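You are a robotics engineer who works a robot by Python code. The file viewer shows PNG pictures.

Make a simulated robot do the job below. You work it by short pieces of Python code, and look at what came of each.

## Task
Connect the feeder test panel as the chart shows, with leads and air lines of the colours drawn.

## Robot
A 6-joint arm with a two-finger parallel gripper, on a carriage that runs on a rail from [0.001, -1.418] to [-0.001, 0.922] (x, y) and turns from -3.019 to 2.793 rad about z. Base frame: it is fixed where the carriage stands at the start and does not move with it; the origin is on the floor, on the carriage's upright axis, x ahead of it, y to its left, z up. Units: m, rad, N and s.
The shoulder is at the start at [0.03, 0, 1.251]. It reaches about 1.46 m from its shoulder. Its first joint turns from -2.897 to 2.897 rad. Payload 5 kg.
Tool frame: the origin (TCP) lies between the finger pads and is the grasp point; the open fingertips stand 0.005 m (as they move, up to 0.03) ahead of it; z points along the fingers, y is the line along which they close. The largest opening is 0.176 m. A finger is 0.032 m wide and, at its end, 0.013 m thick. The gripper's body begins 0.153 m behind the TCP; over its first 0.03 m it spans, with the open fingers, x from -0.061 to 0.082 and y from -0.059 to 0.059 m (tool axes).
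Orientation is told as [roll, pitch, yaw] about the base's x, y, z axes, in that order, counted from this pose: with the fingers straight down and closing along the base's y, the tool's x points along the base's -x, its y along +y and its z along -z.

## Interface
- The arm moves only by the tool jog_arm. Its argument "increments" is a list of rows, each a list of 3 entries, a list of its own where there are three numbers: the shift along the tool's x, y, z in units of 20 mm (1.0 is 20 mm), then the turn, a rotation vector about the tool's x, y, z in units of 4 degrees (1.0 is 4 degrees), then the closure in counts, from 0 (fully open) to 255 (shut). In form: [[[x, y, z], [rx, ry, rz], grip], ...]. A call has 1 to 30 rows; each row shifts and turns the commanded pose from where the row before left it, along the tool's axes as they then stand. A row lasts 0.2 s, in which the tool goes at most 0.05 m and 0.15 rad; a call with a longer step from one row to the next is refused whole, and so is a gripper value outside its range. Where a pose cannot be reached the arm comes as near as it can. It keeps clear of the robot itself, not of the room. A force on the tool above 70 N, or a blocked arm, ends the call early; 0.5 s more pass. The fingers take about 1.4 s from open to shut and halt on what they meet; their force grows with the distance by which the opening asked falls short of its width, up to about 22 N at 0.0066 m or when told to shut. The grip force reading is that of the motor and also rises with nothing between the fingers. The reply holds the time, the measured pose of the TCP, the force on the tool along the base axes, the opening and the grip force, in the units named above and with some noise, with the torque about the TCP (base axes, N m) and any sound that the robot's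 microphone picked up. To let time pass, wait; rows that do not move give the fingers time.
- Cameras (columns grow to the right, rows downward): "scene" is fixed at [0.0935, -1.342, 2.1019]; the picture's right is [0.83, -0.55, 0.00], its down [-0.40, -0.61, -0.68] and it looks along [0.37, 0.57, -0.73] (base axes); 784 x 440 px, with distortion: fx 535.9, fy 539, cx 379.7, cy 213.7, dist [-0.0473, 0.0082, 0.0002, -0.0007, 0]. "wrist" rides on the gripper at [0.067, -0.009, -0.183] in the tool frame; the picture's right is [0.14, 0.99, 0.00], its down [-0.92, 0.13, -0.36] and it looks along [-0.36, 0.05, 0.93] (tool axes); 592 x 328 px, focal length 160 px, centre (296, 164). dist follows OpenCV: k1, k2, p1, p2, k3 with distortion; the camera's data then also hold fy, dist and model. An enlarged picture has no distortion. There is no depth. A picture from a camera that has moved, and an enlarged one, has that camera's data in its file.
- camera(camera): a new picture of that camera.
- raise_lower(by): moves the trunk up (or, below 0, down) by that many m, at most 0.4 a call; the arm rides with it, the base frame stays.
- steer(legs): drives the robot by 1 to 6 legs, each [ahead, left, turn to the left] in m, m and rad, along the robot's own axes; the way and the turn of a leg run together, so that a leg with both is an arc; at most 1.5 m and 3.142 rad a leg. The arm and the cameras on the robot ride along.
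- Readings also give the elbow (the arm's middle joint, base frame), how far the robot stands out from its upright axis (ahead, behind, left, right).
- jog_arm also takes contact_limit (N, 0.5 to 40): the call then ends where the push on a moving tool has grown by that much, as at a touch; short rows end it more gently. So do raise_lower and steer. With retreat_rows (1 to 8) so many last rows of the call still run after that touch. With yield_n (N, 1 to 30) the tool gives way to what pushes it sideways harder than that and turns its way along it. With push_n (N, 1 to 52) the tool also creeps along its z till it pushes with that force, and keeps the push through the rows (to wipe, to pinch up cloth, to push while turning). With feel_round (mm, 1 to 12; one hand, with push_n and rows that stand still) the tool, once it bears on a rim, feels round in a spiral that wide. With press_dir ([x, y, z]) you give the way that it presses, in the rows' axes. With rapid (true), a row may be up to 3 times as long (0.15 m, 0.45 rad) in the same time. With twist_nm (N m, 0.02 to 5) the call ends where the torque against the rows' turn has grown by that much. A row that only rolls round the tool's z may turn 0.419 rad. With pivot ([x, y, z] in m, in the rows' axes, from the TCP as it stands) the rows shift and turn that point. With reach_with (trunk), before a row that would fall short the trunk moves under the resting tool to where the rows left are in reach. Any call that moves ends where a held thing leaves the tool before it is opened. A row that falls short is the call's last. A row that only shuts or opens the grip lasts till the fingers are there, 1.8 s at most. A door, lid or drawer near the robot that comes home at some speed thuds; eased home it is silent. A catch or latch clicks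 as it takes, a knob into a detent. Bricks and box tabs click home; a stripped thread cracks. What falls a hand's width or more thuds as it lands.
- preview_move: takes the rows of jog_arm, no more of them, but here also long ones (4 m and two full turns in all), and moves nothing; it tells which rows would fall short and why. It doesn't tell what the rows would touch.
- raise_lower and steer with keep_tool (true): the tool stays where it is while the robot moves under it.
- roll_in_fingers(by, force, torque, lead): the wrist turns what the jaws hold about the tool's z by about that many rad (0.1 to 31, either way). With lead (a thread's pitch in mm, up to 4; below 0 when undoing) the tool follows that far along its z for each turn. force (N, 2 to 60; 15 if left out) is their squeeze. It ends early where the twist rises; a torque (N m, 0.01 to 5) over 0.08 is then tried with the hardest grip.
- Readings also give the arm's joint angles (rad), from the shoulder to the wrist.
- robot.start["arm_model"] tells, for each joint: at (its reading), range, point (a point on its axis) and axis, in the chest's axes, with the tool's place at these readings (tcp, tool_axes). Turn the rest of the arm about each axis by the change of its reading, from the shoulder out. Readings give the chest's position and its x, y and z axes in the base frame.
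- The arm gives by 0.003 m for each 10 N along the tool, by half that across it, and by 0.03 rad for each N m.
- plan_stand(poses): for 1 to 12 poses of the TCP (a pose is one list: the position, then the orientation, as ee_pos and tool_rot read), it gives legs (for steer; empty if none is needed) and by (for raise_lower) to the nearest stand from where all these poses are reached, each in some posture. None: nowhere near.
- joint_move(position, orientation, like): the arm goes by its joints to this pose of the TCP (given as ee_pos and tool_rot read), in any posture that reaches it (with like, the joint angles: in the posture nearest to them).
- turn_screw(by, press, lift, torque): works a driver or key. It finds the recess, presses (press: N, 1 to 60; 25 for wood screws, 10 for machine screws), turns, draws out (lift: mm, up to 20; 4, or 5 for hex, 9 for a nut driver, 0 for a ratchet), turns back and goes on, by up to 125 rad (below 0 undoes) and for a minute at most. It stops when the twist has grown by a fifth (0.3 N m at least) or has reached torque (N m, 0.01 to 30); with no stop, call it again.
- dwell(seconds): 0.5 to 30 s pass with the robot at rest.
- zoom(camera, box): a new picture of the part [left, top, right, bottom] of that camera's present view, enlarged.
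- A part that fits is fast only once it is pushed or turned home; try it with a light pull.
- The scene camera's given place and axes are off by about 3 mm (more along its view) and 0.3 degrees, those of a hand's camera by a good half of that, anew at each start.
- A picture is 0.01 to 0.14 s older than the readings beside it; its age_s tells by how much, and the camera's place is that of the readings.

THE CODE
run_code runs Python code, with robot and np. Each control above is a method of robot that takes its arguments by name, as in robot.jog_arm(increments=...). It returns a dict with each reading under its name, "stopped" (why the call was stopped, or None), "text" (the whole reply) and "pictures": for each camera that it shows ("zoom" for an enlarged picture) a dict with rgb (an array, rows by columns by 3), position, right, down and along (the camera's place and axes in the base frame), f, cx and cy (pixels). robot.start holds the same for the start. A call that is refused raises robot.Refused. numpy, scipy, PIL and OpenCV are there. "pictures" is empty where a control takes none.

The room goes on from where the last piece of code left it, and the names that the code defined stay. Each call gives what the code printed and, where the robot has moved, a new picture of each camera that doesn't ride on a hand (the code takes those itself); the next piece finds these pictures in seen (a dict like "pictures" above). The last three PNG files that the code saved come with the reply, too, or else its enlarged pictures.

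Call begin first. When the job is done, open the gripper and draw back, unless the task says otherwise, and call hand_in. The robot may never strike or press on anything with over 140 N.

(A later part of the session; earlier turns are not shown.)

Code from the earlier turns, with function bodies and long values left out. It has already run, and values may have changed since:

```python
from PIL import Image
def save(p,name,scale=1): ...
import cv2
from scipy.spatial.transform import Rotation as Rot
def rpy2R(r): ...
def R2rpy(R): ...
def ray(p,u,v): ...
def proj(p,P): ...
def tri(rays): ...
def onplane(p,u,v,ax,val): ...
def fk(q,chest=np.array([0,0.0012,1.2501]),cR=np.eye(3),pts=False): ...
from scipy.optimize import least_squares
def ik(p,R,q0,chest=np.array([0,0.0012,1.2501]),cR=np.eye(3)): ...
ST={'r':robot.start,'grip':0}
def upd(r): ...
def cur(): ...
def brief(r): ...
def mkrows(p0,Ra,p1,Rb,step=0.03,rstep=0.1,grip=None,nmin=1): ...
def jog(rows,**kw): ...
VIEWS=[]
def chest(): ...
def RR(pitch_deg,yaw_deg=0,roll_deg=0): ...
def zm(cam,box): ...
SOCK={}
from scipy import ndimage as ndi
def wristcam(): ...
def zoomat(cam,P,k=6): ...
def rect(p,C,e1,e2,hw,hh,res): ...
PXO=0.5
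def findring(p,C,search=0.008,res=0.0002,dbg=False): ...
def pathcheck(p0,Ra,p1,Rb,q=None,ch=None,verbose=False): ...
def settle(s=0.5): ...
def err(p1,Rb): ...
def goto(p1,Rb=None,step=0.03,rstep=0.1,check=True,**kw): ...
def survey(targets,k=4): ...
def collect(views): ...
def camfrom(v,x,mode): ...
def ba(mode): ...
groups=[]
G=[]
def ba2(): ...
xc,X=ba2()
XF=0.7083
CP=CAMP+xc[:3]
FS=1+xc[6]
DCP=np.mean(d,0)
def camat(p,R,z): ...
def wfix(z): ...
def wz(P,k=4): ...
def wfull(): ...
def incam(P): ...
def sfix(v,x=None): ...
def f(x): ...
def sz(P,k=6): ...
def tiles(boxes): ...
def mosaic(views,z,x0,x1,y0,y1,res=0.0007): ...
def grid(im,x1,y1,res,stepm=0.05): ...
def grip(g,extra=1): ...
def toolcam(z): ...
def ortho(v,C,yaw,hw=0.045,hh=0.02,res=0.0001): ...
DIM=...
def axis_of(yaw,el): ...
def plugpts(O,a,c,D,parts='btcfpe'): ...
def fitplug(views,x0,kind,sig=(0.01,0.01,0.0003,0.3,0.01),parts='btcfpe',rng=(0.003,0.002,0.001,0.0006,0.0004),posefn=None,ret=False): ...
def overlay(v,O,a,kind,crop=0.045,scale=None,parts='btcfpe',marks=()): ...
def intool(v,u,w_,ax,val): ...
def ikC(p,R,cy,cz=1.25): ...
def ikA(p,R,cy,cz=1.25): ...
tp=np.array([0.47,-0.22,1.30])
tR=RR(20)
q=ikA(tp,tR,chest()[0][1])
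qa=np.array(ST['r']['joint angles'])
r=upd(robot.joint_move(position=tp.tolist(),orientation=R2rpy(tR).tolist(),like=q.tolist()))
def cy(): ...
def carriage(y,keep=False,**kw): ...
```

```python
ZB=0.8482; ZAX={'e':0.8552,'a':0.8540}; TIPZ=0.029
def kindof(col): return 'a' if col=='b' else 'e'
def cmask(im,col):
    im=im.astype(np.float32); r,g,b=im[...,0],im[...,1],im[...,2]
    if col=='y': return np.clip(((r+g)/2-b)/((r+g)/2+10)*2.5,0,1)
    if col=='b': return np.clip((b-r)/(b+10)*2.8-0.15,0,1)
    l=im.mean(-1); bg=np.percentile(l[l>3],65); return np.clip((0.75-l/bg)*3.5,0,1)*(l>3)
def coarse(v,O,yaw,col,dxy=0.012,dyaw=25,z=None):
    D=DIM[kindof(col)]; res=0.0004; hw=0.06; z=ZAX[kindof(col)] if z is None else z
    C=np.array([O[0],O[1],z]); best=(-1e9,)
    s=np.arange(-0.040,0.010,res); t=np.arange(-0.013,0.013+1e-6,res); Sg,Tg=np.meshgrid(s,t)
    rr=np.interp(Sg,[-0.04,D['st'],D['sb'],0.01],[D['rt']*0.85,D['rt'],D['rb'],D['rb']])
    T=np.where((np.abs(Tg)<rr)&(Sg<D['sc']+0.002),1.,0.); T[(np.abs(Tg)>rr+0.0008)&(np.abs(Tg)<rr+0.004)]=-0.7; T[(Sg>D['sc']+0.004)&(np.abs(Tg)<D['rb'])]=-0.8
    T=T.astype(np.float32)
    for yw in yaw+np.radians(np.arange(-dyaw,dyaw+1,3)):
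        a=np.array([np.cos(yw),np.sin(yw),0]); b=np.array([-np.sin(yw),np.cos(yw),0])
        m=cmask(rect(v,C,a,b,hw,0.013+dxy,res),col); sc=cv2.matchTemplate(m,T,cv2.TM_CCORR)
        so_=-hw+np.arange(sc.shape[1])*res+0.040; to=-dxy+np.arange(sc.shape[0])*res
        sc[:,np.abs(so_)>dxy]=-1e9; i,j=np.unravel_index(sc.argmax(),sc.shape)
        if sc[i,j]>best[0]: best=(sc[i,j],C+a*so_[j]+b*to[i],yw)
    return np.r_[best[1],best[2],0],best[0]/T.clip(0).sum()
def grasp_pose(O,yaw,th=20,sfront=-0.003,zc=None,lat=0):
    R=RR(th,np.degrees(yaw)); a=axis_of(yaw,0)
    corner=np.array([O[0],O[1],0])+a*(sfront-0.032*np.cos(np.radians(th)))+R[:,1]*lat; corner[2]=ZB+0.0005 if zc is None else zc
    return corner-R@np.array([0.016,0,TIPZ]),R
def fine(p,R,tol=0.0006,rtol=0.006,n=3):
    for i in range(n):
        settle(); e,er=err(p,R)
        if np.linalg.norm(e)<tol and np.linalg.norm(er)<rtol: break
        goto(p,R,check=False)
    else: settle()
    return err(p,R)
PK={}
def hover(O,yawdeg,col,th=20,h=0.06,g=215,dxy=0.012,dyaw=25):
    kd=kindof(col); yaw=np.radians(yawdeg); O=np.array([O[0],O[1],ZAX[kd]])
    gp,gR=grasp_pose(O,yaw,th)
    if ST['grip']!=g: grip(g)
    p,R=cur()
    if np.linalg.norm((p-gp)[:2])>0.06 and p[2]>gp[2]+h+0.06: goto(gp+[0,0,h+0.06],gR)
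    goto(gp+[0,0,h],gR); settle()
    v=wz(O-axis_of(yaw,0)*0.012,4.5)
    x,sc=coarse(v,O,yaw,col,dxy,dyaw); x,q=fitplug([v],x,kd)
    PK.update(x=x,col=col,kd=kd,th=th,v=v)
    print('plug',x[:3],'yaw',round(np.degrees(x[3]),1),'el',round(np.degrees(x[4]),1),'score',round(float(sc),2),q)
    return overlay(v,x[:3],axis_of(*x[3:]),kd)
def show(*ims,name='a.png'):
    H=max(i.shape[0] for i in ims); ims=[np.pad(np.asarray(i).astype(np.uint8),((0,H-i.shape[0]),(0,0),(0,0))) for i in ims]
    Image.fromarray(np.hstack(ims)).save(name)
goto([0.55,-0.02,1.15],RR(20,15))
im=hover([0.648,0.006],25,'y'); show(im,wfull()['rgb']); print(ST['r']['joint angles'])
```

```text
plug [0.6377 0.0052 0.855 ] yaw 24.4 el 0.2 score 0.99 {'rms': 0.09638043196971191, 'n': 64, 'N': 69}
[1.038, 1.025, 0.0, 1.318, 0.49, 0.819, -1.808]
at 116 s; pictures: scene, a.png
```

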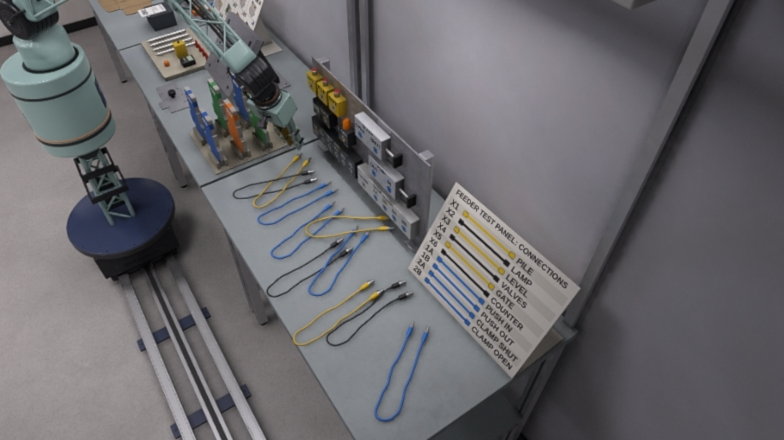

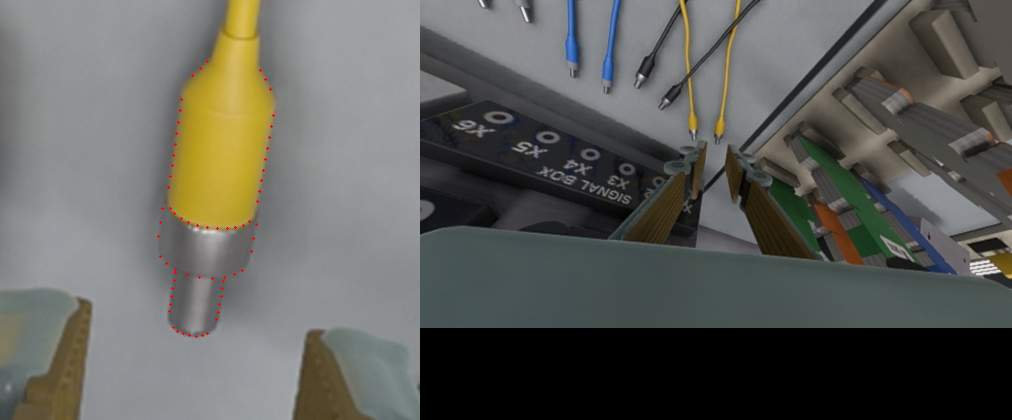

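```python
def wzr(P,k=6):
    z=zoomat('wrist',P,k); z['f0']=z['f']; return camat(*cur(),z)
def descend(sfront=-0.003,lat=0):
    x=PK['x']; kd=PK['kd']; th=PK['th']
    gp,gR=grasp_pose(x[:3],x[3],th,sfront,lat=lat)
    goto(gp+[0,0,0.022],gR,step=0.015); fine(gp+[0,0,0.022],gR,tol=0.001,n=2)
    v=wzr(x[:3]-axis_of(x[3],0)*0.01,5); x,q=fitplug([v],x,kd,sig=(0.003,0.003,0.0005,0.05,0.01),rng=(0.002,0.001,0.0006,0.0004)); PK['x']=x
    gp,gR=grasp_pose(x[:3],x[3],th,sfront,lat=lat); PK['gp']=gp; PK['gR']=gR
    im=overlay(v,x[:3],axis_of(*x[3:]),kd); print('refit',x[:3],np.degrees(x[3:]).round(1),q)
    goto(gp+[0,0,0.016],gR,check=False); settle()
    r=goto(gp+[0,0,0.003],gR,step=0.004,check=False,contact_limit=4)
    if r['stopped']: brief(r); print('EARLY CONTACT',err(gp,gR)); return im,False
    e=fine(gp+[0,0,0.003],gR,n=2)
    r=goto(gp+[0,0,-0.0015],gR,step=0.001,check=False,contact_limit=2.5); r2=settle()
    print('down',bool(r['stopped']),err(gp,gR),r2['contact_force'])
    return im,True
# in-hand pose: x=[ox,oy,oz,side,pitch] in the tool frame; pitch = angle of the axis from the tool's -x toward its +z
def hpose(x): return x[:3],np.array([-np.cos(x[4])*np.cos(x[3]),np.sin(x[3]),np.sin(x[4])*np.cos(x[3])])
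def tohand(O,a):
    p,R=cur(); o=R.T@(O-p); b=R.T@a
    return np.r_[o,np.arcsin(b[1]),np.arctan2(b[2],-b[0])]
def handview(k=6):
    p,R=cur(); z=zoomat('wrist',p+R@np.array([-0.012,0,0.028]),k); z['f0']=z['f']; return camat(np.zeros(3),np.eye(3),z)
def closeon():
    r=grip(255,extra=2); r=settle(); brief(r)
    x=PK['x']; kd=PK['kd']; h=tohand(x[:3],axis_of(x[3],0)); print('expected',h[:3],np.degrees(h[3:]).round(1)); h[1]=0;h[3]=0
    v=handview(); p,R=cur(); up=R.T@[0,0,1]; fw=R.T@axis_of(x[3],0)
    def pf(y): return hpose(np.r_[h[:3]+fw*y[0]+np.array([0,1,0])*y[1]+up*y[2],y[3],h[4]+y[4]])
    y,q=fitplug([v],np.zeros(5),kd,sig=(0.003,0.001,0.0003,0.03,0.01),posefn=pf,parts='bcfpe',rng=(0.002,0.001,0.0006,0.0004))
    O,a=pf(y); PK['h']=np.r_[O,y[3],h[4]+y[4]]; PK['hv']=v; print('in hand',O,np.degrees(PK['h'][3:]).round(1),q)
    return overlay(v,O,a,kd,parts='bcfpe')
im1,ok=descend()
if ok:
    im2=closeon(); show(im1,im2)
else: show(im1)
```

```text
refit [0.6379 0.0068 0.8549] [24.8  0.2] {'rms': 0.07110441638402407, 'n': 63, 'N': 69}
down True (array([-0.0008, -0.001 ,  0.0016]), array([-0.0005, -0.0035, -0.    ])) [0.3, 0.3, 0.1]
t=128.7 p=[0.6118, -0.0059, 0.883] rot=[-0.002, -0.352, 0.434] F=[0.0, -0.9, 0.4] T=[0.04, 0.0, 0.0] w=0.0138 gf=22.0 stop=None ['mean force: [-0.04, -0.29, -0.18]']
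expected [-0.0175  0.0006  0.0364] [ 0.  20.2]
in hand [-0.0154  0.0006  0.0358] [-0.4 20.2] {'rms': 0.12101550516057594, 'n': 59, 'N': 63}
at 129 s; pictures: scene, a.png
```

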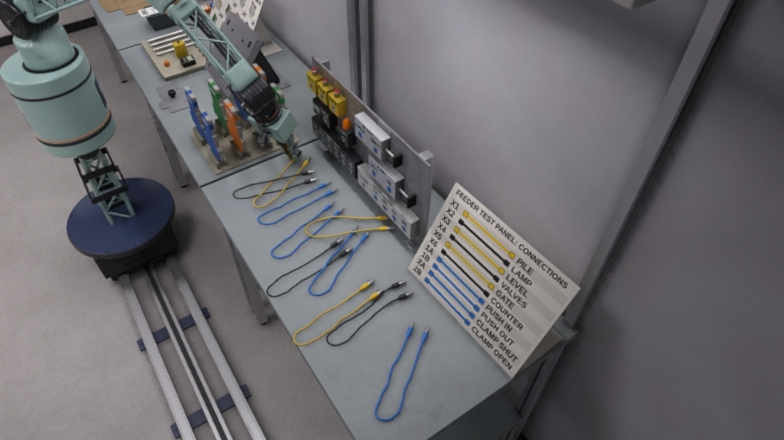

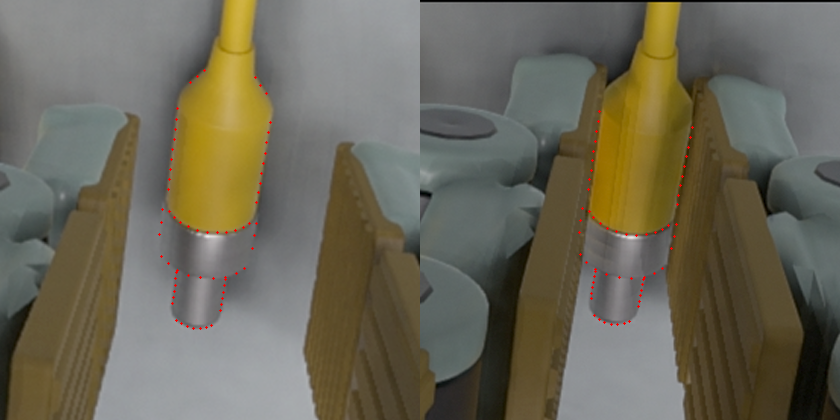

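```python
def tool_for(O,a_des,h,roll=0):
    # tool pose that puts the held plug's collar at O with its axis along +x
    o,b=hpose(h); R=RR(np.degrees(h[4]),0)
    bw=R@b; ax=np.cross(bw,a_des); R=Rot.from_rotvec(ax/ max(np.linalg.norm(ax),1e-9)*np.arcsin(min(1,np.linalg.norm(ax)))).as_matrix()@R
    return np.asarray(O)-R@o,R
EX=np.array([1.,0,0])
def imdiff(v0,v1,h):
    c=proj(v0,hpose(h)[0]-hpose(h)[1]*0.012).astype(int)
    a=np.asarray(v0['rgb']).astype(np.float32); b=np.asarray(v1['rgb']).astype(np.float32); return c
def refit_hand(v=None,sig=(0.002,0.0005,0.002,0.01,0.03),parts='bcfpe'):
    v=handview() if v is None else v
    h,q=fitplug([v],PK['h'],PK['kd'],sig=sig,posefn=hpose,parts=parts,rng=(0.002,0.001,0.0006,0.0004))
    print('hand fit',h[:3],np.degrees(h[3:]).round(1),q); return h,v
print('free fit at grasp:'); refit_hand(PK['hv'])
p,R=cur(); goto(p+[0,0,0.04],R,step=0.01); settle(); brief(ST['r'])
h,v=refit_hand(); im1=overlay(v,*hpose(PK['h']),PK['kd'],parts='bcfpe')
tp,tR=tool_for(SOCK['X1']-EX*0.030,EX,PK['h']); print(tp,np.degrees(R2rpy(tR)))
goto(tp-EX*0.02,tR,step=0.015); goto(tp,tR,step=0.01); print(fine(tp,tR)); brief(ST['r'])
h,v=refit_hand(); im2=overlay(v,*hpose(PK['h']),PK['kd'],parts='bcfpe')
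p,R=cur(); o,b=hpose(PK['h']); sv=sz(p+R@o); im3=overlay(sv,p+R@o,R@b,'e',crop=0.06,marks=[SOCK['X1']])
show(im1,im2,im3); save(v,'b.png',1.5); save(sz([0.55,-0.05,0.88],3.5),'c.png',1.2)
```

```text
free fit at grasp:
hand fit [-0.0176  0.0009  0.0412] [-0.7 19.2] {'rms': 0.11861310802394574, 'n': 59, 'N': 63}
t=130.3 p=[0.6142, -0.0036, 0.9227] rot=[0.002, -0.348, 0.434] F=[0.5, -0.1, -0.9] T=[-0.01, 0.02, -0.01] w=0.0138 gf=21.6 stop=None ['mean force: [-0.19, -0.12, 0.08]']
hand fit [-0.0175  0.0008  0.041 ] [-0.8 19.7] {'rms': 0.17986950846755506, 'n': 63, 'N': 63}
[ 0.6515 -0.0052  0.9628] [ -0.     -20.1634   0.4364]
(array([0.0005, 0.0014, 0.0012]), array([-0.0038,  0.0009,  0.002 ]))
t=137.0 p=[0.652, -0.0038, 0.964] rot=[-0.004, -0.351, 0.011] F=[-0.9, -1.1, -0.2] T=[-0.02, 0.0, 0.03] w=0.0138 gf=21.3 stop=None ['mean force: [-0.27, 0.09, -0.32]']
hand fit [-0.0166  0.0008  0.0387] [-0.5 19.7] {'rms': 0.13253392687492524, 'n': 61, 'N': 63}
at 137 s; pictures: scene, a.png, b.png, c.png
```

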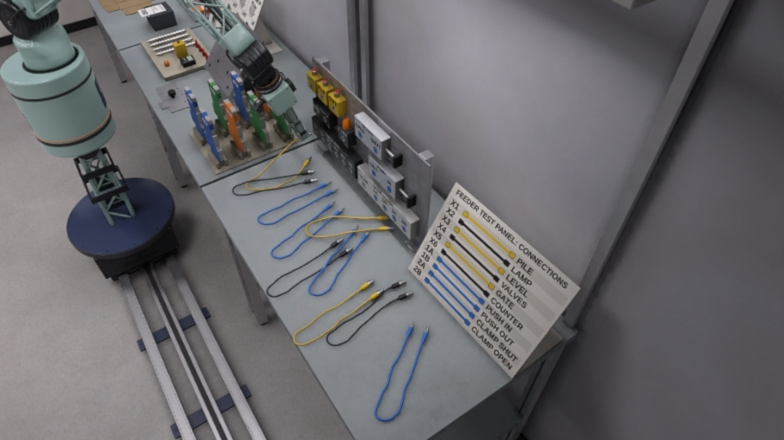

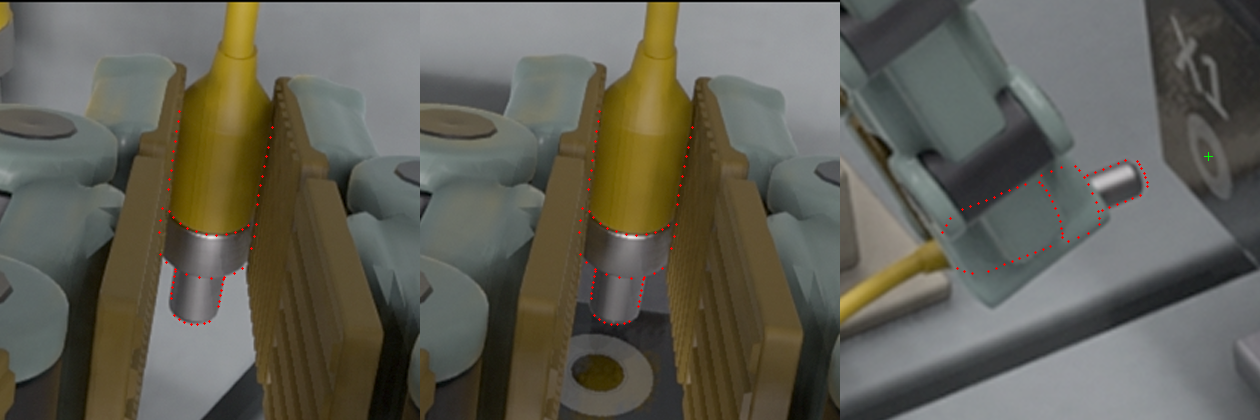

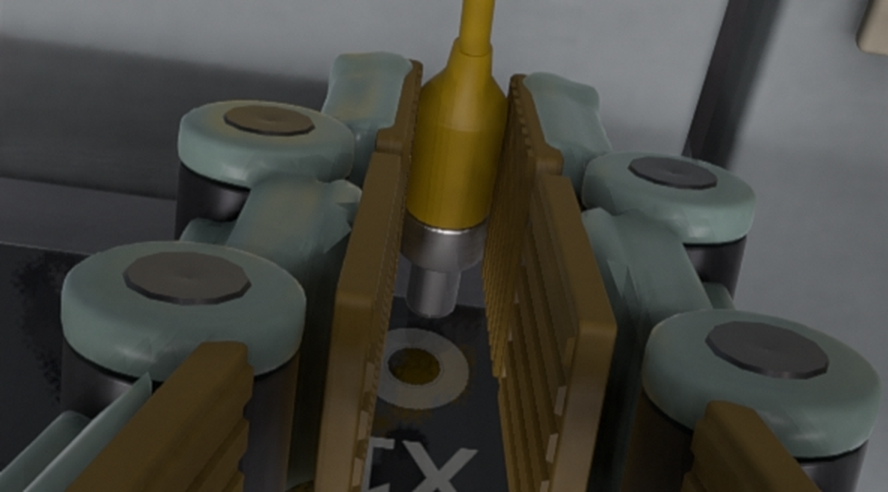

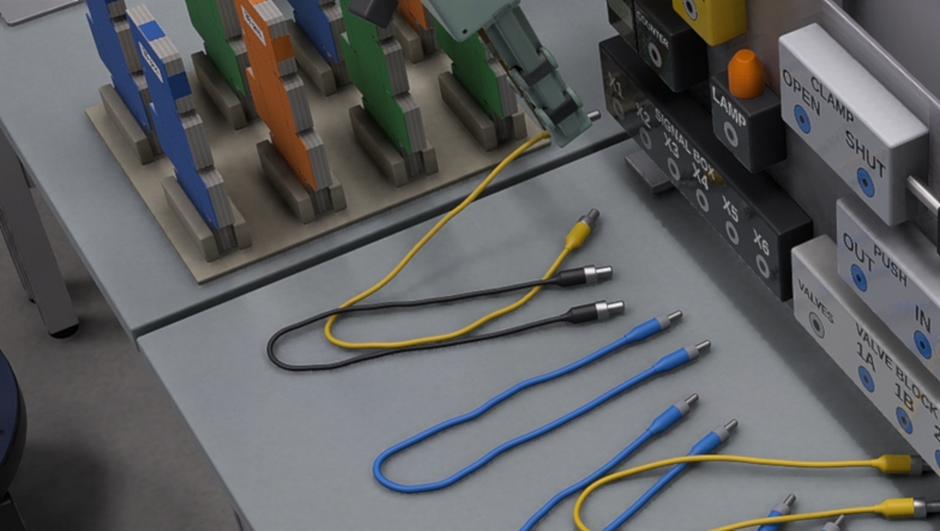

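```python
def ringfit(v,C,kd,search=0.004):
    # centre of the socket's ring on the face plane, from the parts of it that show
    res=0.0001; hw=0.013+search
    im=rect(v,C,[0,-1,0],[0,0,-1],hw,hw,res).astype(np.float32); c0=(im.shape[0]-1)/2
    g=ndi.gaussian_filter(np.sqrt(im)*16,(2,2,0))
    gx=ndi.sobel(g,1)/8 if False else np.gradient(g,axis=1); gy=np.gradient(g,axis=0)
    th=np.linspace(0,2*np.pi,90,endpoint=False); ct,st=np.cos(th),np.sin(th)
    radii=RINGR[kd]
    def sc(cx,cy_):
        tot=0
        for r,wt in radii:
            Xx=cx+r/res*ct; Yy=cy_+r/res*st
            a=np.stack([ndi.map_coordinates(gx[...,k],[Yy,Xx],order=1) for k in range(3)],-1); b=np.stack([ndi.map_coordinates(gy[...,k],[Yy,Xx],order=1) for k in range(3)],-1)
            rad=np.linalg.norm(a*ct[:,None]+b*st[:,None],axis=1); tan=np.linalg.norm(-a*st[:,None]+b*ct[:,None],axis=1)
            tot+=wt*np.sqrt(np.clip(rad-2*tan,0,None)).mean()
        return tot
    s=search/res; best=max((sc(c0+a,c0+b),c0+a,c0+b) for a in np.arange(-s,s+1,4) for b in np.arange(-s,s+1,4))
    best=max((sc(best[1]+a,best[2]+b),best[1]+a,best[2]+b) for a in np.arange(-4,4.1,1) for b in np.arange(-4,4.1,1))
    P=np.asarray(C)+np.array([0,-(best[1]-c0)*res,-(best[2]-c0)*res])
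    vis=(255*(im/255)**0.7).clip(0,255).astype(np.uint8)
    for r,wt in radii:
        for t in th[::4]: cv2.circle(vis,(int(round(best[1]+r/res*np.cos(t))),int(round(best[2]+r/res*np.sin(t)))),1,(255,0,0),-1)
    return P,best[0],vis
# radial gradient profiles of clean rings
for k,vi in [('X4',13),('VALVES',2),('1A',2),('PILE',11)]:
    v=VIEWS[vi]; P,q=findring(v,SOCK[k]); im=np.sqrt(rect(v,P,[0,-1,0],[0,0,-1],0.013,0.013,0.0001).astype(np.float32))*16
    yy,xx=np.mgrid[:im.shape[0],:im.shape[1]]; rr=np.hypot(xx-130,yy-130).round().astype(int)
    prof=np.array([im[rr==i].mean(0) for i in range(1,128)]); g=np.linalg.norm(np.gradient(prof,axis=0),axis=1)
    from scipy.signal import find_peaks
    pk=find_peaks(g,height=1.5)[0]; print(k,q,[(int(i+1),round(float(g[i]),1)) for i in pk])
```

```text
X4 0.9689522 [(43, 8.8), (98, 8.0), (102, 7.9)]
VALVES 0.9651229 [(44, 9.2), (96, 6.0), (107, 7.9)]
1A 0.95927864 [(30, 9.0), (33, 8.7), (45, 3.4), (94, 3.8), (106, 9.6)]
PILE 0.97047836 [(45, 9.8), (100, 10.3), (107, 8.3), (116, 2.1)]
at 137 s; pictures: none, as the robot has not moved
```

```python
RINGR={'e':[(0.0044,1.0),(0.0099,0.7),(0.0106,0.4)],'a':[(0.0031,1.0),(0.0106,1.0)]}
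LP=0.014
def look_sock(k,search=0.004):
    p,R=cur(); z=zoomat('wrist',p+R@np.array([-0.020,0,0.028]),6); z['f0']=z['f']
    v=camat(p,R,z); P,s,vis=ringfit(v,SOCK[k],PK['kd'],search)
    o,b=hpose(PK['h']); tip=p+R@(o+b*LP)
    print(f'{k}: ring-nominal {(P-SOCK[k])*1000} score {s:.2f}; tip-ring mm {(tip-P)*1000}; axis {R@b}')
    return P,tip,v,vis
P,tip,v,vis=look_sock('X1')
tp,tR=tool_for(P-EX*(LP+0.003),EX,PK['h']); goto(tp,tR,step=0.004,check=False); print(fine(tp,tR,tol=0.0004))
P,tip,v,vis2=look_sock('X1')
p,R=cur(); o,b=hpose(PK['h']); sv=sz(p+R@o)
show(vis2,overlay(v,p+R@o,R@b,'e',crop=0.03,parts='bcfpe',marks=[P]),overlay(sv,p+R@o,R@b,'e',crop=0.035,marks=[SOCK['X1']]))
```

```text
X1: ring-nominal [0.  0.5 0.8] score 4.73; tip-ring mm [-15.5125   0.9236   0.3451]; axis [ 1.      0.002  -0.0009]
(array([-0.0007,  0.    ,  0.0003]), array([-0.0018, -0.0051, -0.0053]))
X1: ring-nominal [ 0.   1.  -1.4] score 2.72; tip-ring mm [-3.5388 -0.7209  2.691 ]; axis [ 1.     -0.0053  0.0051]
at 142 s; pictures: scene, a.png
```

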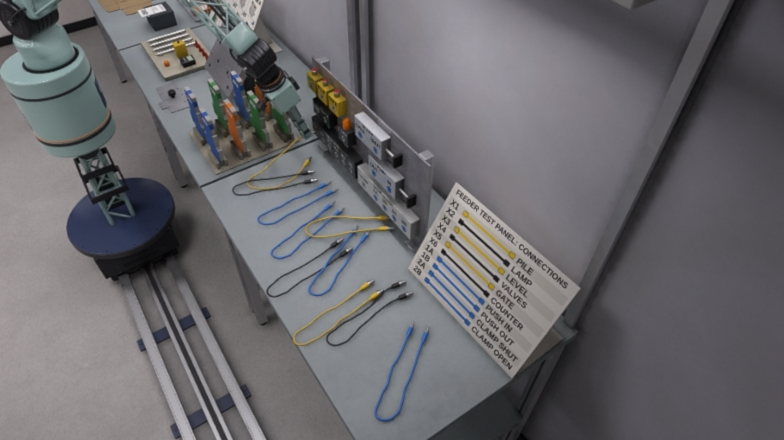

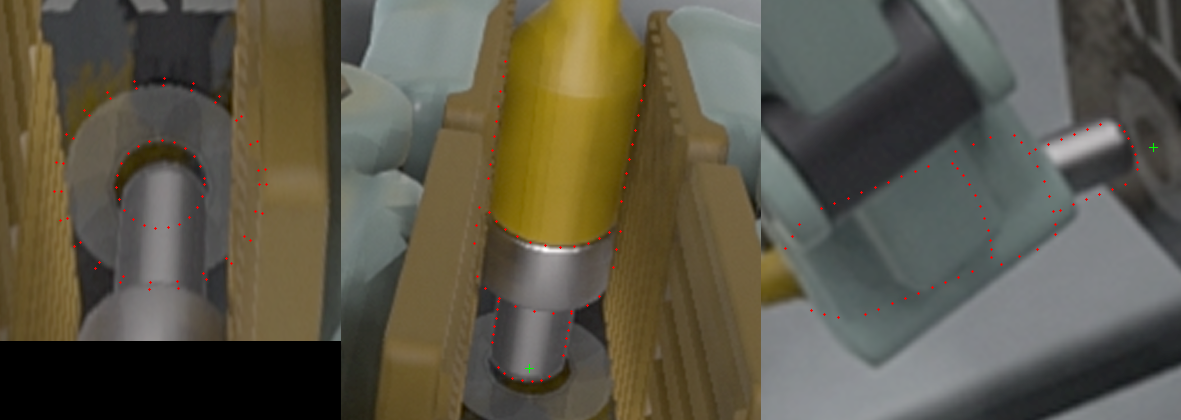

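```python
p,R=cur(); goto(p-EX*0.015,R,step=0.005,check=False); settle()
w=wfull(); save(w,'a.png',2)
z=zm('wrist',[130,110,460,280]); save(z,'b.png',2); print(z['f'])
```

```text
286.8
at 143 s; pictures: scene, a.png, b.png
```

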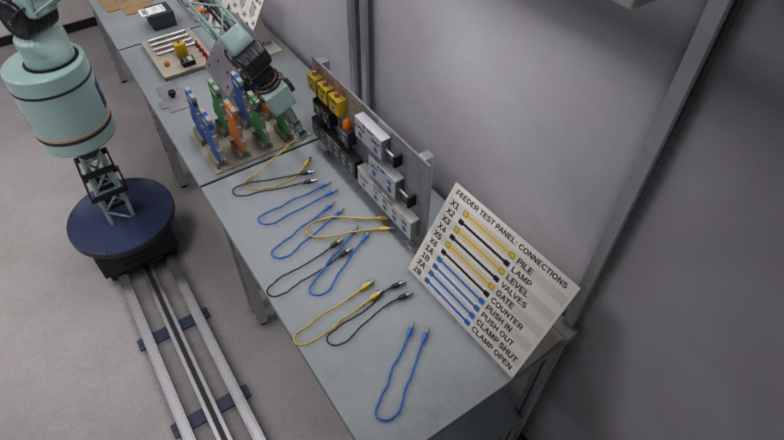

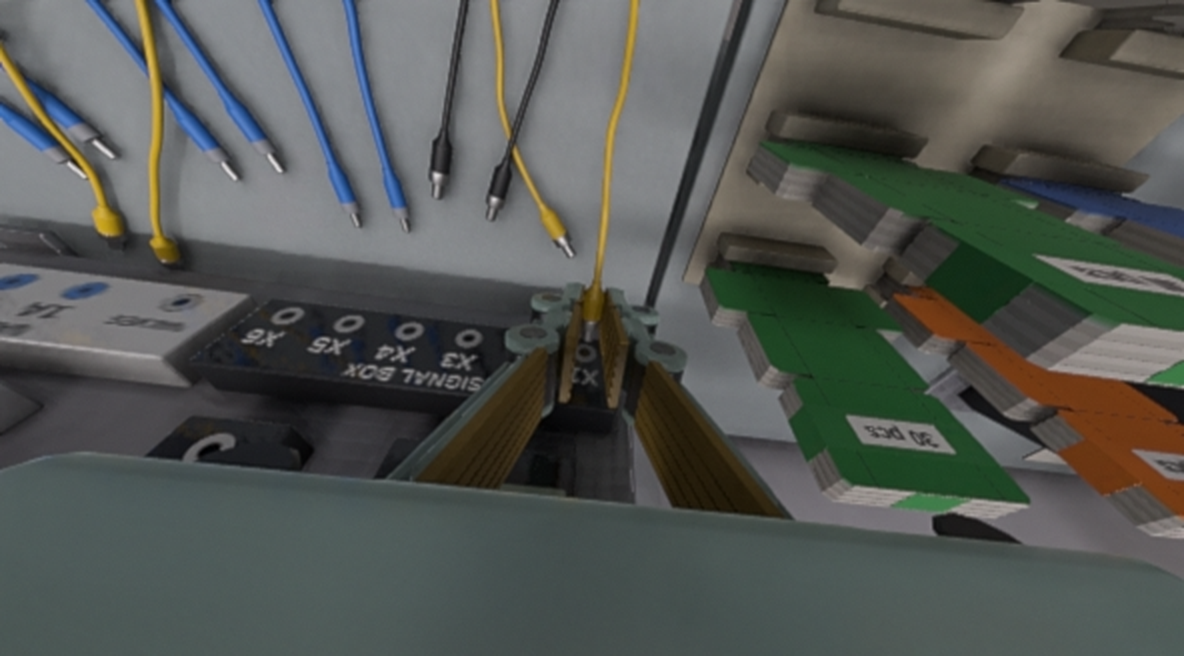

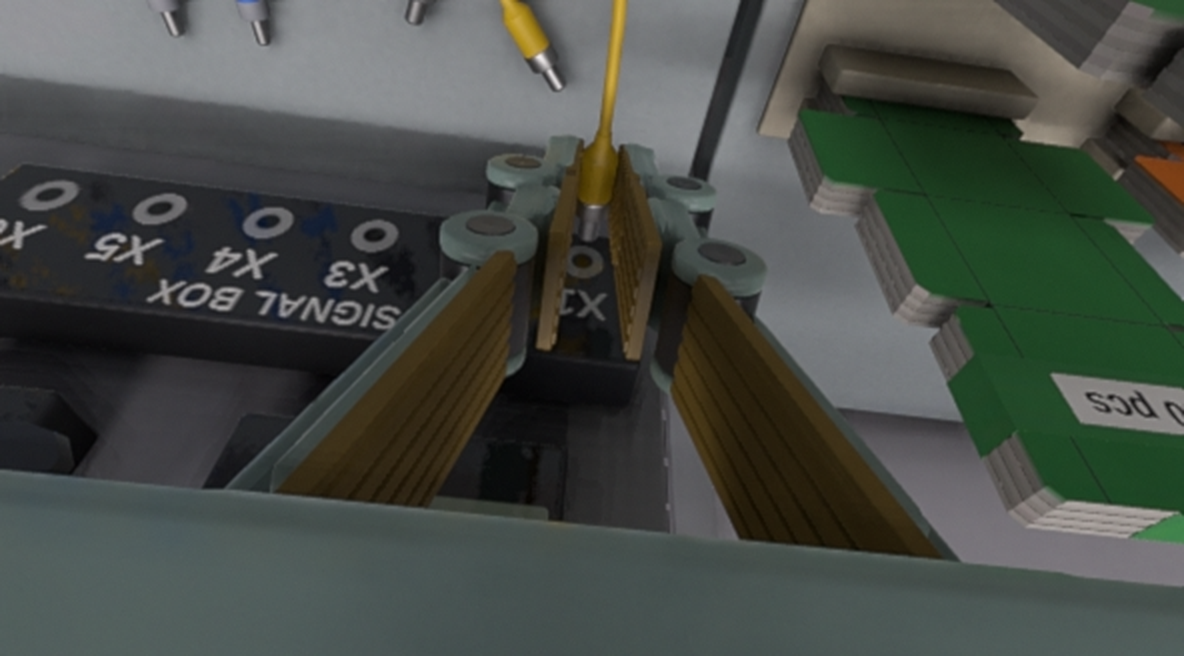

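```python
nG=len(G); Dd=xc[7:7+6*nG].reshape(-1,6); VBA=[]
for v,g in zip(VIEWS,groups):
    Rc=np.stack([v['right'],v['down'],v['along']],1)@Rot.from_rotvec(Dd[g,3:]).as_matrix()
    VBA.append(dict(position=v['position']+Dd[g,:3],right=Rc[:,0],down=Rc[:,1],along=Rc[:,2],f=v['f']*FS,cx=v['cx'],cy=v['cy'],rgb=v['rgb']))
PRES=0.00025; EY=np.array([0,-1.,0]); EZ=np.array([0,0,-1.])
def gray(im): 
    g=np.sqrt(im.astype(np.float32).mean(-1))*16; return ndi.gaussian_filter(g,1.5)-ndi.gaussian_filter(g,10)
def inview(v,C,hw,hh,m=1):
    H,W=v['rgb'].shape[:2]; P=C+np.array([[0,hw,hh],[0,-hw,hh],[0,hw,-hh],[0,-hw,-hh]]); uv=proj(v,P)
    return (uv>m).all() and (uv[:,0]<W-m).all() and (uv[:,1]<H-m).all() and ((P-v['position'])@v['along']>0).all()
PATCH={}
cands={}
for k in SOCK:
    cands[k+'r']=(SOCK[k],0.0125,0.0125); cands[k+'l']=(SOCK[k]+[0,0,0.0235],0.018,0.011)
cands['SB1']=(np.array([XF,-0.095,0.975]),0.022,0.007); cands['SB2']=(np.array([XF,-0.142,0.975]),0.022,0.007)
cands['VB1']=(np.array([XF,-0.39,0.975]),0.022,0.007); cands['VB2']=(np.array([XF,-0.44,0.975]),0.022,0.007)
thumbs=[]
for nm,(C,hw,hh) in cands.items():
    ps=[gray(rect(v,C,EY,EZ,hw+0.004,hh+0.004,PRES))[16:-16,16:-16] for v in VBA if inview(v,C,hw+0.004,hh+0.004)]
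    ps=[(p_-p_.mean())/p_.std() for p_ in ps]
    if not ps: continue
    med=np.median(ps,0); good=[p_ for p_ in ps if (p_*med).mean()/med.std()>0.85]
    if not good: continue
    PATCH[nm]=(C,hw,hh,np.mean(good,0).astype(np.float32))
    t=np.zeros((104,180)); a=PATCH[nm][3]; t[:a.shape[0],:a.shape[1]]=a; thumbs.append(t)
while len(thumbs)%8: thumbs.append(np.zeros((104,180)))
Image.fromarray((np.vstack([np.hstack(thumbs[i:i+8]) for i in range(0,len(thumbs),8)])*45+128).clip(0,255).astype(np.uint8)).save('a.png')
def match(v,nm,search=0.005):
    C,hw,hh,T=PATCH[nm]; m=int(round(search/PRES))
    if not inview(v,C,hw,hh): return None
    g=gray(rect(v,C,EY,EZ,hw+search+0.004,hh+search+0.004,PRES))[16:-16,16:-16]
    sc=cv2.matchTemplate(g,T,cv2.TM_CCOEFF_NORMED); i,j=np.unravel_index(sc.argmax(),sc.shape)
    if not(0<i<sc.shape[0]-1 and 0<j<sc.shape[1]-1): return None
    di=0.5*(sc[i-1,j]-sc[i+1,j])/(sc[i-1,j]-2*sc[i,j]+sc[i+1,j]); dj=0.5*(sc[i,j-1]-sc[i,j+1])/(sc[i,j-1]-2*sc[i,j]+sc[i,j+1])
    return C+EY*(j+dj-m)*PRES+EZ*(i+di-m)*PRES,float(sc[i,j])
def localize(zs,thr=0.8,verbose=False):
    p,R=cur(); x=np.zeros(6)
    def pose(x): return p+x[:3],Rot.from_rotvec(x[3:]).as_matrix()@R
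    for it in range(2):
        ob=[]
        for z in zs:
            v=camat(*pose(x),z)
            for nm in PATCH:
                m=match(v,nm,0.006 if it==0 else 0.002)
                if m and m[1]>thr: ob.append((z,nm,proj(v,m[0]),m[1]))
        if not ob: return p,R,dict(n=0,rms=9,d=np.zeros(3),names=[])
        def f(x):
            r=[]
            for z,nm,uv,s in ob:
                v=camat(*pose(x),z); r.append((proj(v,PATCH[nm][0])-uv)/v['f']*((PATCH[nm][0]-v['position'])@v['along'])/0.00012)
            return np.r_[np.concatenate(r),x[:3]/0.002,x[3:]/0.001]
        s=least_squares(f,x,loss='soft_l1',x_scale=0.001); x=s.x
    return (*pose(x),dict(n=len(ob),rms=round(float(s.fun[:-6].std()*0.12),2),d=(x[:3]*1000).round(2),dr=(x[3:]*1000).round(1),names=[o[1] for o in ob]))
def rawz(box):
    z=zm('wrist',box); z['f0']=z['f']; return z
BOXW=[150,120,442,260]
cmd=np.zeros(3); ref=None
for d in [(0,0,0),(0,0,0.003),(0,0,0.003),(0,0,-0.001),(0,0,-0.003),(0.004,0,0),(0.004,0,0),(-0.004,0,0),(0,0.002,0),(0,-0.004,0),(0,0.002,0)]:
    p,R=cur(); d=np.array(d,float); cmd+=d
    jog(mkrows(p,R,p+d,R,step=0.004)); settle(); p,R=cur()
    z=rawz(BOXW); pv,Rv,info=localize([z]); pc=z['position']-R@(CP+DCP)
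    if ref is None: ref=pv.copy(); print(info)
    print((cmd*1000).round(1),'read',((p-ref)*1000).round(1),'vis',((pv-ref)*1000).round(1),'camrep',((pc-ref)*1000).round(1),info['n'],info['rms'],info['dr'])
```

```text
{'n': 8, 'rms': 0.06, 'd': array([ 0.33, -2.44, -0.28]), 'dr': array([ 0. , -0.1,  1. ]), 'names': ['X5r', 'X4r', 'X4l', 'X3r', 'X3l', 'X1r', 'SB1', 'SB2']}
[0. 0. 0.] read [-0.3  2.4  0.3] vis [0. 0. 0.] camrep [ 0.7  0.5 -0.2] 8 0.06 [ 0.  -0.1  1. ]
[0. 0. 3.] read [-0.9  0.2  1.9] vis [ 0.2 -0.1  2.3] camrep [-0.7  0.5  2. ] 7 0.07 [ 0.2 -0.2  0.6]
[0. 0. 6.] read [-1.1  0.8  5.6] vis [ 0.3 -0.1  5.3] camrep [-0.8 -1.5  6.3] 7 0.06 [ 0.3 -0.2  0.4]
[0. 0. 5.] read [-0.   1.2  4.6] vis [ 0.3 -0.1  4.2] camrep [0.2 0.8 4.6] 7 0.07 [ 0.2 -0.2  0.5]
[0. 0. 2.] read [-0.5  0.2  1.4] vis [ 0.2 -0.2  1.6] camrep [-0.5 -0.4  1. ] 8 0.07 [-0.  -0.1  1.3]
[4. 0. 2.] read [ 3.6 -0.9  1.4] vis [ 3.5 -0.7  1.9] camrep [ 4.3 -0.6  1.9] 7 0.05 [ 0.  -0.1  0.3]
[8. 0. 2.] read [ 7.  -0.7  1.9] vis [ 8.1 -0.9  2. ] camrep [ 7.8 -0.4  2.7] 7 0.05 [ 0.1 -0.1  0.4]
[4. 0. 2.] read [ 4.1 -1.6  1.4] vis [ 4.7 -1.1  1.3] camrep [ 5.  -0.6  1.2] 7 0.05 [ 0.1 -0.1  0.4]
[4. 2. 2.] read [3.5 1.  1.2] vis [4.3 0.9 1.3] camrep [ 3.9 -0.1  2. ] 7 0.05 [ 0.1 -0.1  0.5]
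[ 4. -2.  2.] read [ 4.9 -3.3  1. ] vis [ 4.8 -3.1  1.1] camrep [ 6.1 -1.1  2.4] 8 0.06 [-0.3 -0.1  0.5]
[4. 0. 2.] read [ 3.4 -1.6  1.5] vis [ 4.6 -1.7  1.1] camrep [ 4.6 -1.6 -0.5] 8 0.06 [-0.3 -0.   0.6]
at 155 s; pictures: scene, a.png
```

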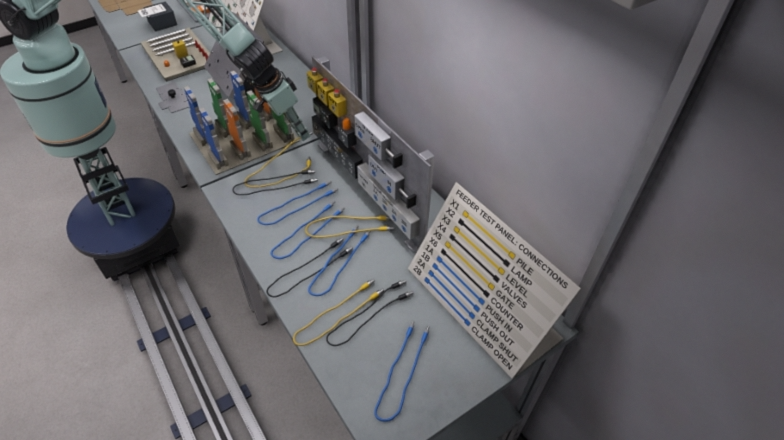

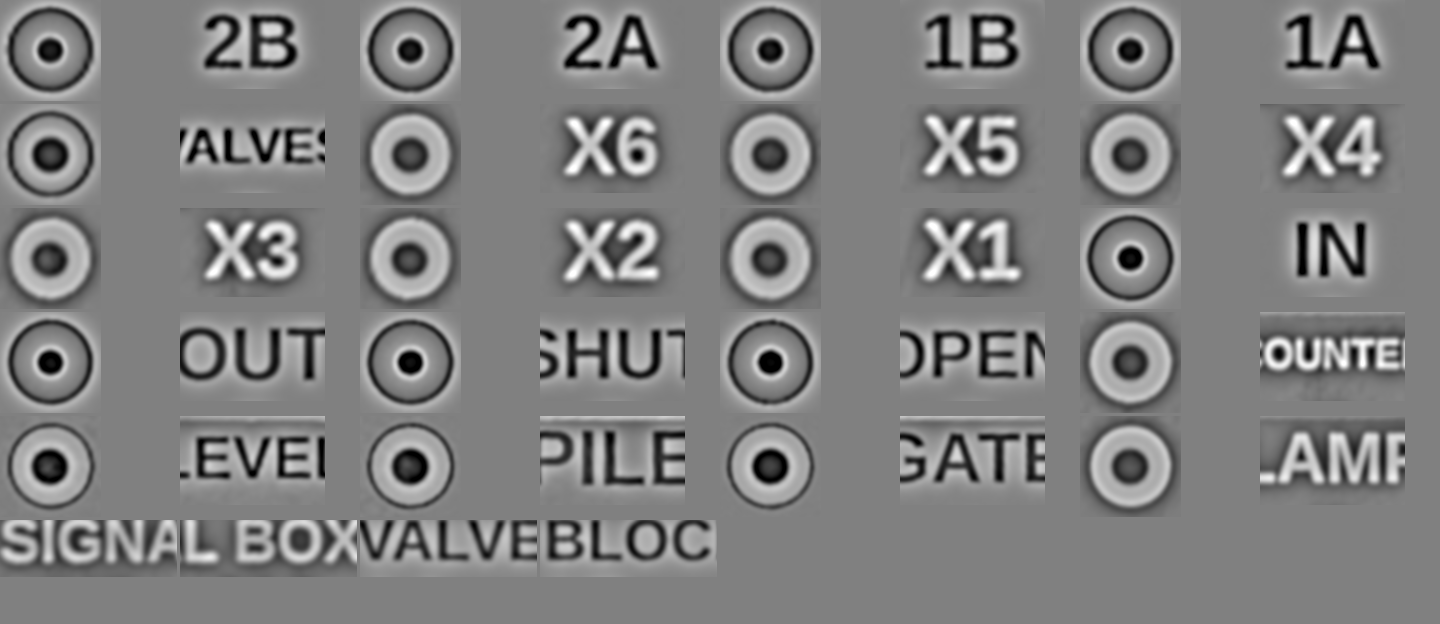

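```python
def rel(d,step=0.004,dR=None,**kw):
    p,R=cur(); return jog(mkrows(p,R,p+np.array(d,float),R if dR is None else dR@R,step=step),**kw)
def where(k,box=None,say=True):
    z=rawz(BOXW if box is None else box); pv,Rv,info=localize([z]); o,b=hpose(PK['h'])
    tip=pv+Rv@(o+b*LP); e=tip-SOCK[k]; ax=Rv@b
    if say: print(f"{k} tip-sock mm {(e*1000).round(2)} axis {(ax[1:]*1000).round(0)} n={info['n']} rms={info['rms']} d={info['d']}")
    PK['vis']=(pv,Rv); return e,ax,info
def both(k,crop=0.03):
    pv,Rv=PK['vis']; o,b=hpose(PK['h']); O=pv+Rv@o; a=Rv@b
    p,R=cur(); z=zoomat('wrist',p+R@np.array([-0.020,0,0.028]),6); z['f0']=z['f']; v=camat(pv,Rv,z); sv=sz(O)
    PK['last']=(v,sv)
    return overlay(v,O+a*0,a,PK['kd'],crop=crop,parts='cfpe',marks=[SOCK[k]]),overlay(sv,O,a,PK['kd'],crop=0.035,parts='pe',marks=[SOCK[k]])
e,ax,info=where('X1'); rel([0.006,-e[1],-e[2]]); settle()
e,ax,info=where('X1'); ims=both('X1')
rel([-e[0]-0.003,-e[1],-e[2]],step=0.002); settle()
e,ax,info=where('X1'); ims2=both('X1'); show(ims[1],*ims2)
```

```text
X1 tip-sock mm [-13.08  -1.5    2.96] axis [-5.  5.] n=8 rms=0.06 d=[ 1.25 -0.19 -0.43]
X1 tip-sock mm [-7.06  1.27  0.49] axis [-5.  5.] n=7 rms=0.05 d=[-0.03 -1.13  0.79]
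X1 tip-sock mm [-3.21 -0.14 -0.2 ] axis [-5.  5.] n=7 rms=0.05 d=[ 0.32 -0.84  0.21]
at 158 s; pictures: scene, a.png
```

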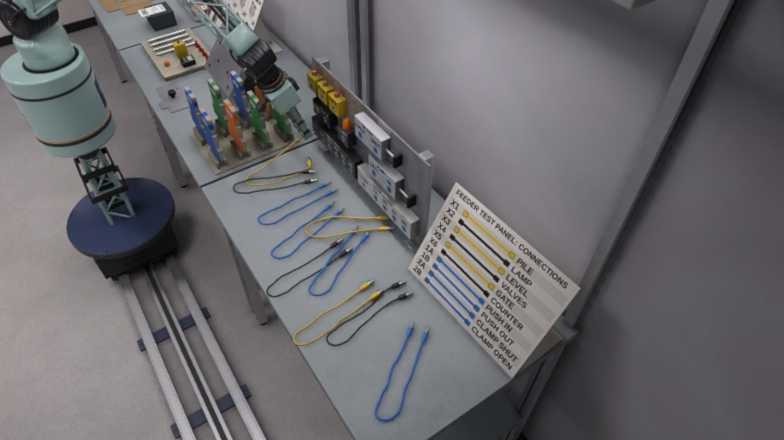

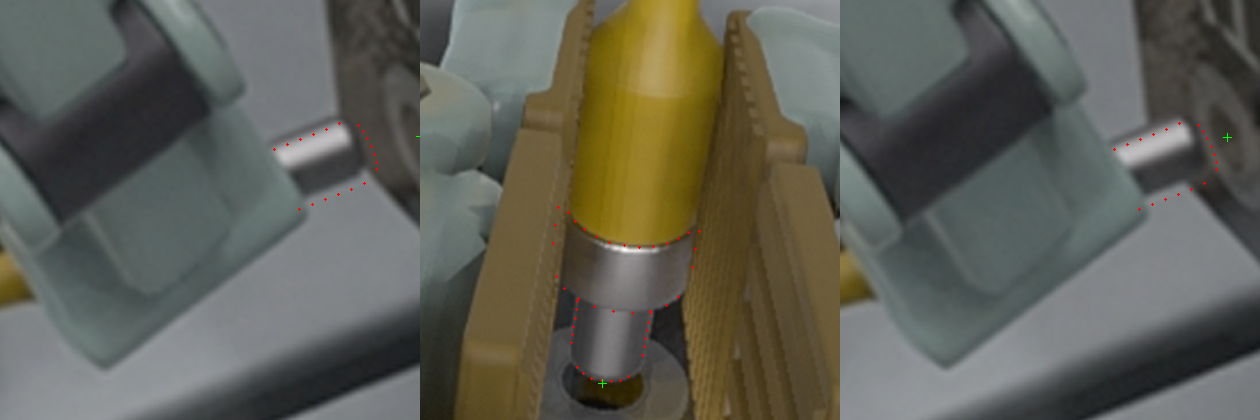

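```python
def scene_depth(sv,lim=0.005,apply=True,prior=0.003):
    pv,Rv=PK['vis']; o,b=hpose(PK['h']); rayd=(o+b*0.008-CP); rayd/=np.linalg.norm(rayd); D=DIM[PK['kd']]
    im=ndi.gaussian_filter(np.sqrt(np.asarray(sv['rgb']).astype(np.float32))*16,(0.7,0.7,0)); gy,gx=np.gradient(im,axis=(0,1))
    ds=np.arange(-lim,lim,0.0001); S=[]
    for d in ds:
        O=pv+Rv@(o+rayd*d); a=Rv@b; w=sv['position']-O; u=w-a*(w@a); u/=np.linalg.norm(u); n=np.cross(a,u)
        groups_=[]
        for sg in (1,-1):
            ss=np.linspace(0.006,0.0125,10); groups_.append((O+ss[:,None]*a+sg*n*D['rp'],np.tile(a,(10,1))))
        ph=np.linspace(-1,1,10); r=D['rp']-0.0003
        groups_.append((O+a*(LP-0.0005)+r*(np.cos(ph)[:,None]*u+np.sin(ph)[:,None]*n),-np.sin(ph)[:,None]*u+np.cos(ph)[:,None]*n))
        sc=[]
        for P,T in groups_:
            uv=proj(sv,P); t=proj(sv,P+T*1e-4)-uv; t/=np.linalg.norm(t,axis=1)[:,None]
            A=np.stack([ndi.map_coordinates(gx[...,k],[uv[:,1]-PXO,uv[:,0]-PXO],order=1) for k in range(3)],-1); B=np.stack([ndi.map_coordinates(gy[...,k],[uv[:,1]-PXO,uv[:,0]-PXO],order=1) for k in range(3)],-1)
            sc.append(np.sqrt(np.linalg.norm(-A*t[:,1:2]+B*t[:,0:1],axis=1)).mean())
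        S.append(sc)
    S=np.array(S); tot=S.sum(1); j=(tot-0.5*(ds/prior)**2*0.3).argmax(); d=ds[j]
    print('depth fix mm',round(d*1000,1),'per edge',[(round(ds[S[:,i].argmax()]*1000,1)) for i in range(3)],'score',S[j].round(1))
    if apply: PK['h']=PK['h'].copy(); PK['h'][:3]+=rayd*d
    o2=o+rayd*d
    return overlay(sv,pv+Rv@o2,Rv@b,PK['kd'],crop=0.03,parts='pe')
im=scene_depth(PK['last'][1]); print(PK['h'])
e,ax,info=where('X1'); rel([-e[0]-0.003,-e[1],-e[2]],step=0.002); settle()
e,ax,info=where('X1'); ims=both('X1'); show(im,*ims)
```

```text
depth fix mm -1.7 per edge [np.float64(-2.6), np.float64(-0.5), np.float64(-4.4)] score [4.9 5.1 4.1]
[-0.0148  0.0005  0.0343 -0.0076  0.3519]
X1 tip-sock mm [-4.36 -0.21  1.05] axis [-5.  5.] n=7 rms=0.05 d=[ 0.33 -0.84  0.21]
X1 tip-sock mm [-3.02  0.08 -0.04] axis [-5.  5.] n=7 rms=0.04 d=[ 0.57 -0.35  0.71]
at 159 s; pictures: scene, a.png
```

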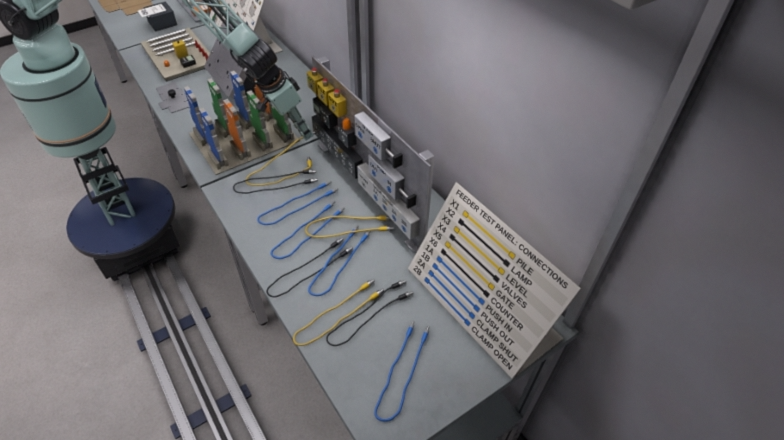

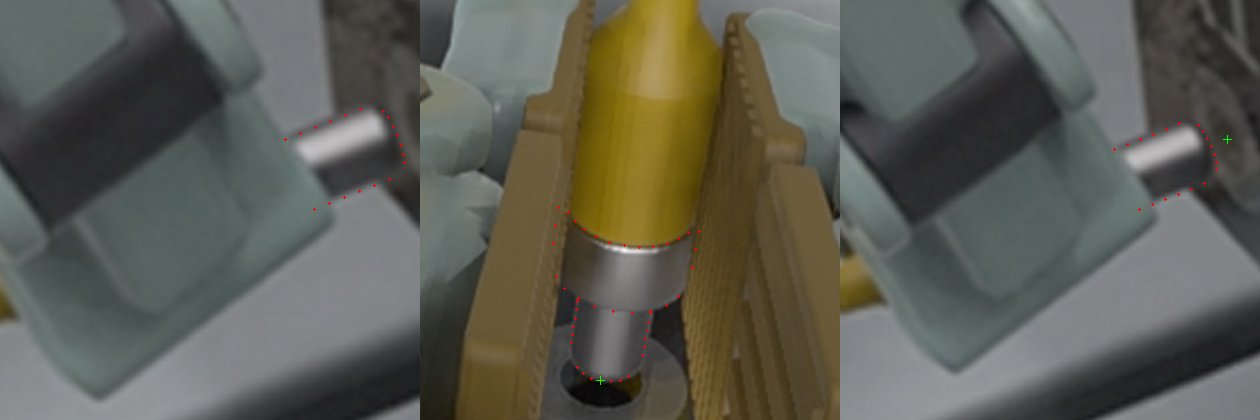

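```python
for i in range(5):
    r=rel([0.003,0,0],step=0.001,contact_limit=4); st=r['stopped']; brief(r); r=settle(); print(r['text'].split('\n')[-1],[l for l in r['text'].split('\n') if 'mean' in l])
    e,ax,info=where('X1')
    if st: break
show(*both('X1'))
```

```text
t=160.0 p=[0.6678, -0.0054, 0.9605] rot=[-0.002, -0.355, 0.003] F=[0.1, 0.6, -0.6] T=[0.01, 0.0, 0.02] w=0.0138 gf=21.8 stop=None ["joints allow a turn about the tool's z of: [4.363, -1.571]"]
chest axes: [[1.0, 0.0086, 0.0], [-0.0086, 1.0, 0.0], [0.0, 0.0, 1.0]] ['mean force: [-0.17, -0.47, -0.69]']
X1 tip-sock mm [-0.73 -0.3  -0.22] axis [-5.  5.] n=7 rms=0.05 d=[0.06 0.07 0.53]
t=161.4 p=[0.6702, -0.0036, 0.9612] rot=[-0.002, -0.355, 0.003] F=[-0.3, 0.4, -0.8] T=[0.03, 0.02, -0.04] w=0.0138 gf=21.7 stop=None ["joints allow a turn about the tool's z of: [4.363, -1.571]"]
chest axes: [[1.0, 0.0086, 0.0], [-0.0086, 1.0, 0.0], [0.0, 0.0, 1.0]] ['mean force: [0.03, -0.18, -0.44]']
X1 tip-sock mm [ 2.22  0.26 -0.2 ] axis [-5.  5.] n=7 rms=0.04 d=[ 0.51 -1.06 -0.04]
t=162.8 p=[0.6725, -0.004, 0.9618] rot=[0.001, -0.352, 0.001] F=[-2.5, -1.2, -0.3] T=[0.0, 0.05, 0.0] w=0.0138 gf=21.3 stop=None ["joints allow a turn about the tool's z of: [4.363, -1.571]"]
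chest axes: [[1.0, 0.0085, 0.0001], [-0.0085, 1.0, 0.0], [-0.0001, 0.0, 1.0]] ['mean force: [-3.33, -0.58, 0.06]']
X1 tip-sock mm [ 4.67 -0.06 -0.27] axis [-6.  0.] n=7 rms=0.06 d=[ 0.69 -0.95 -0.52]
t=164.2 p=[0.6754, -0.0043, 0.9599] rot=[-0.003, -0.35, 0.001] F=[-3.0, -1.8, -2.1] T=[-0.04, 0.18, -0.04] w=0.0138 gf=21.7 stop=None ["joints allow a turn about the tool's z of: [4.363, -1.571]"]
chest axes: [[1.0, 0.0086, 0.0], [-0.0086, 1.0, 0.0001], [0.0, -0.0001, 1.0]] ['mean force: [-3.11, -1.34, -2.75]']
X1 tip-sock mm [ 6.57  0.11 -0.07] axis [-5. -1.] n=7 rms=0.05 d=[-0.28 -0.64  1.62]
t=166.1 p=[0.6759, -0.0036, 0.9607] rot=[-0.003, -0.346, 0.001] F=[-1.6, -3.2, -0.8] T=[-0.1, 0.12, -0.08] w=0.0138 gf=21.8 stop=stopped in row 3: the force on the tool changed by as much as was asked; the commanded pose now lies on the row's line, as far along as the tool got ["joints allow a turn about the tool's z of: [4.363, -1.571]", "stopped in row 3: the force on the tool changed by as much as was asked; the commanded pose now lies on the row's line, as far along as the tool got"]
chest axes: [[1.0, 0.0085, -0.0002], [-0.0085, 1.0, 0.0002], [0.0002, -0.0002, 1.0]] ['mean force: [-1.71, -2.81, -1.54]']
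X1 tip-sock mm [ 9.   -0.04 -0.37] axis [-7.  2.] n=6 rms=0.07 d=[ 1.86 -1.15  0.59]
at 167 s; pictures: scene, a.png
```

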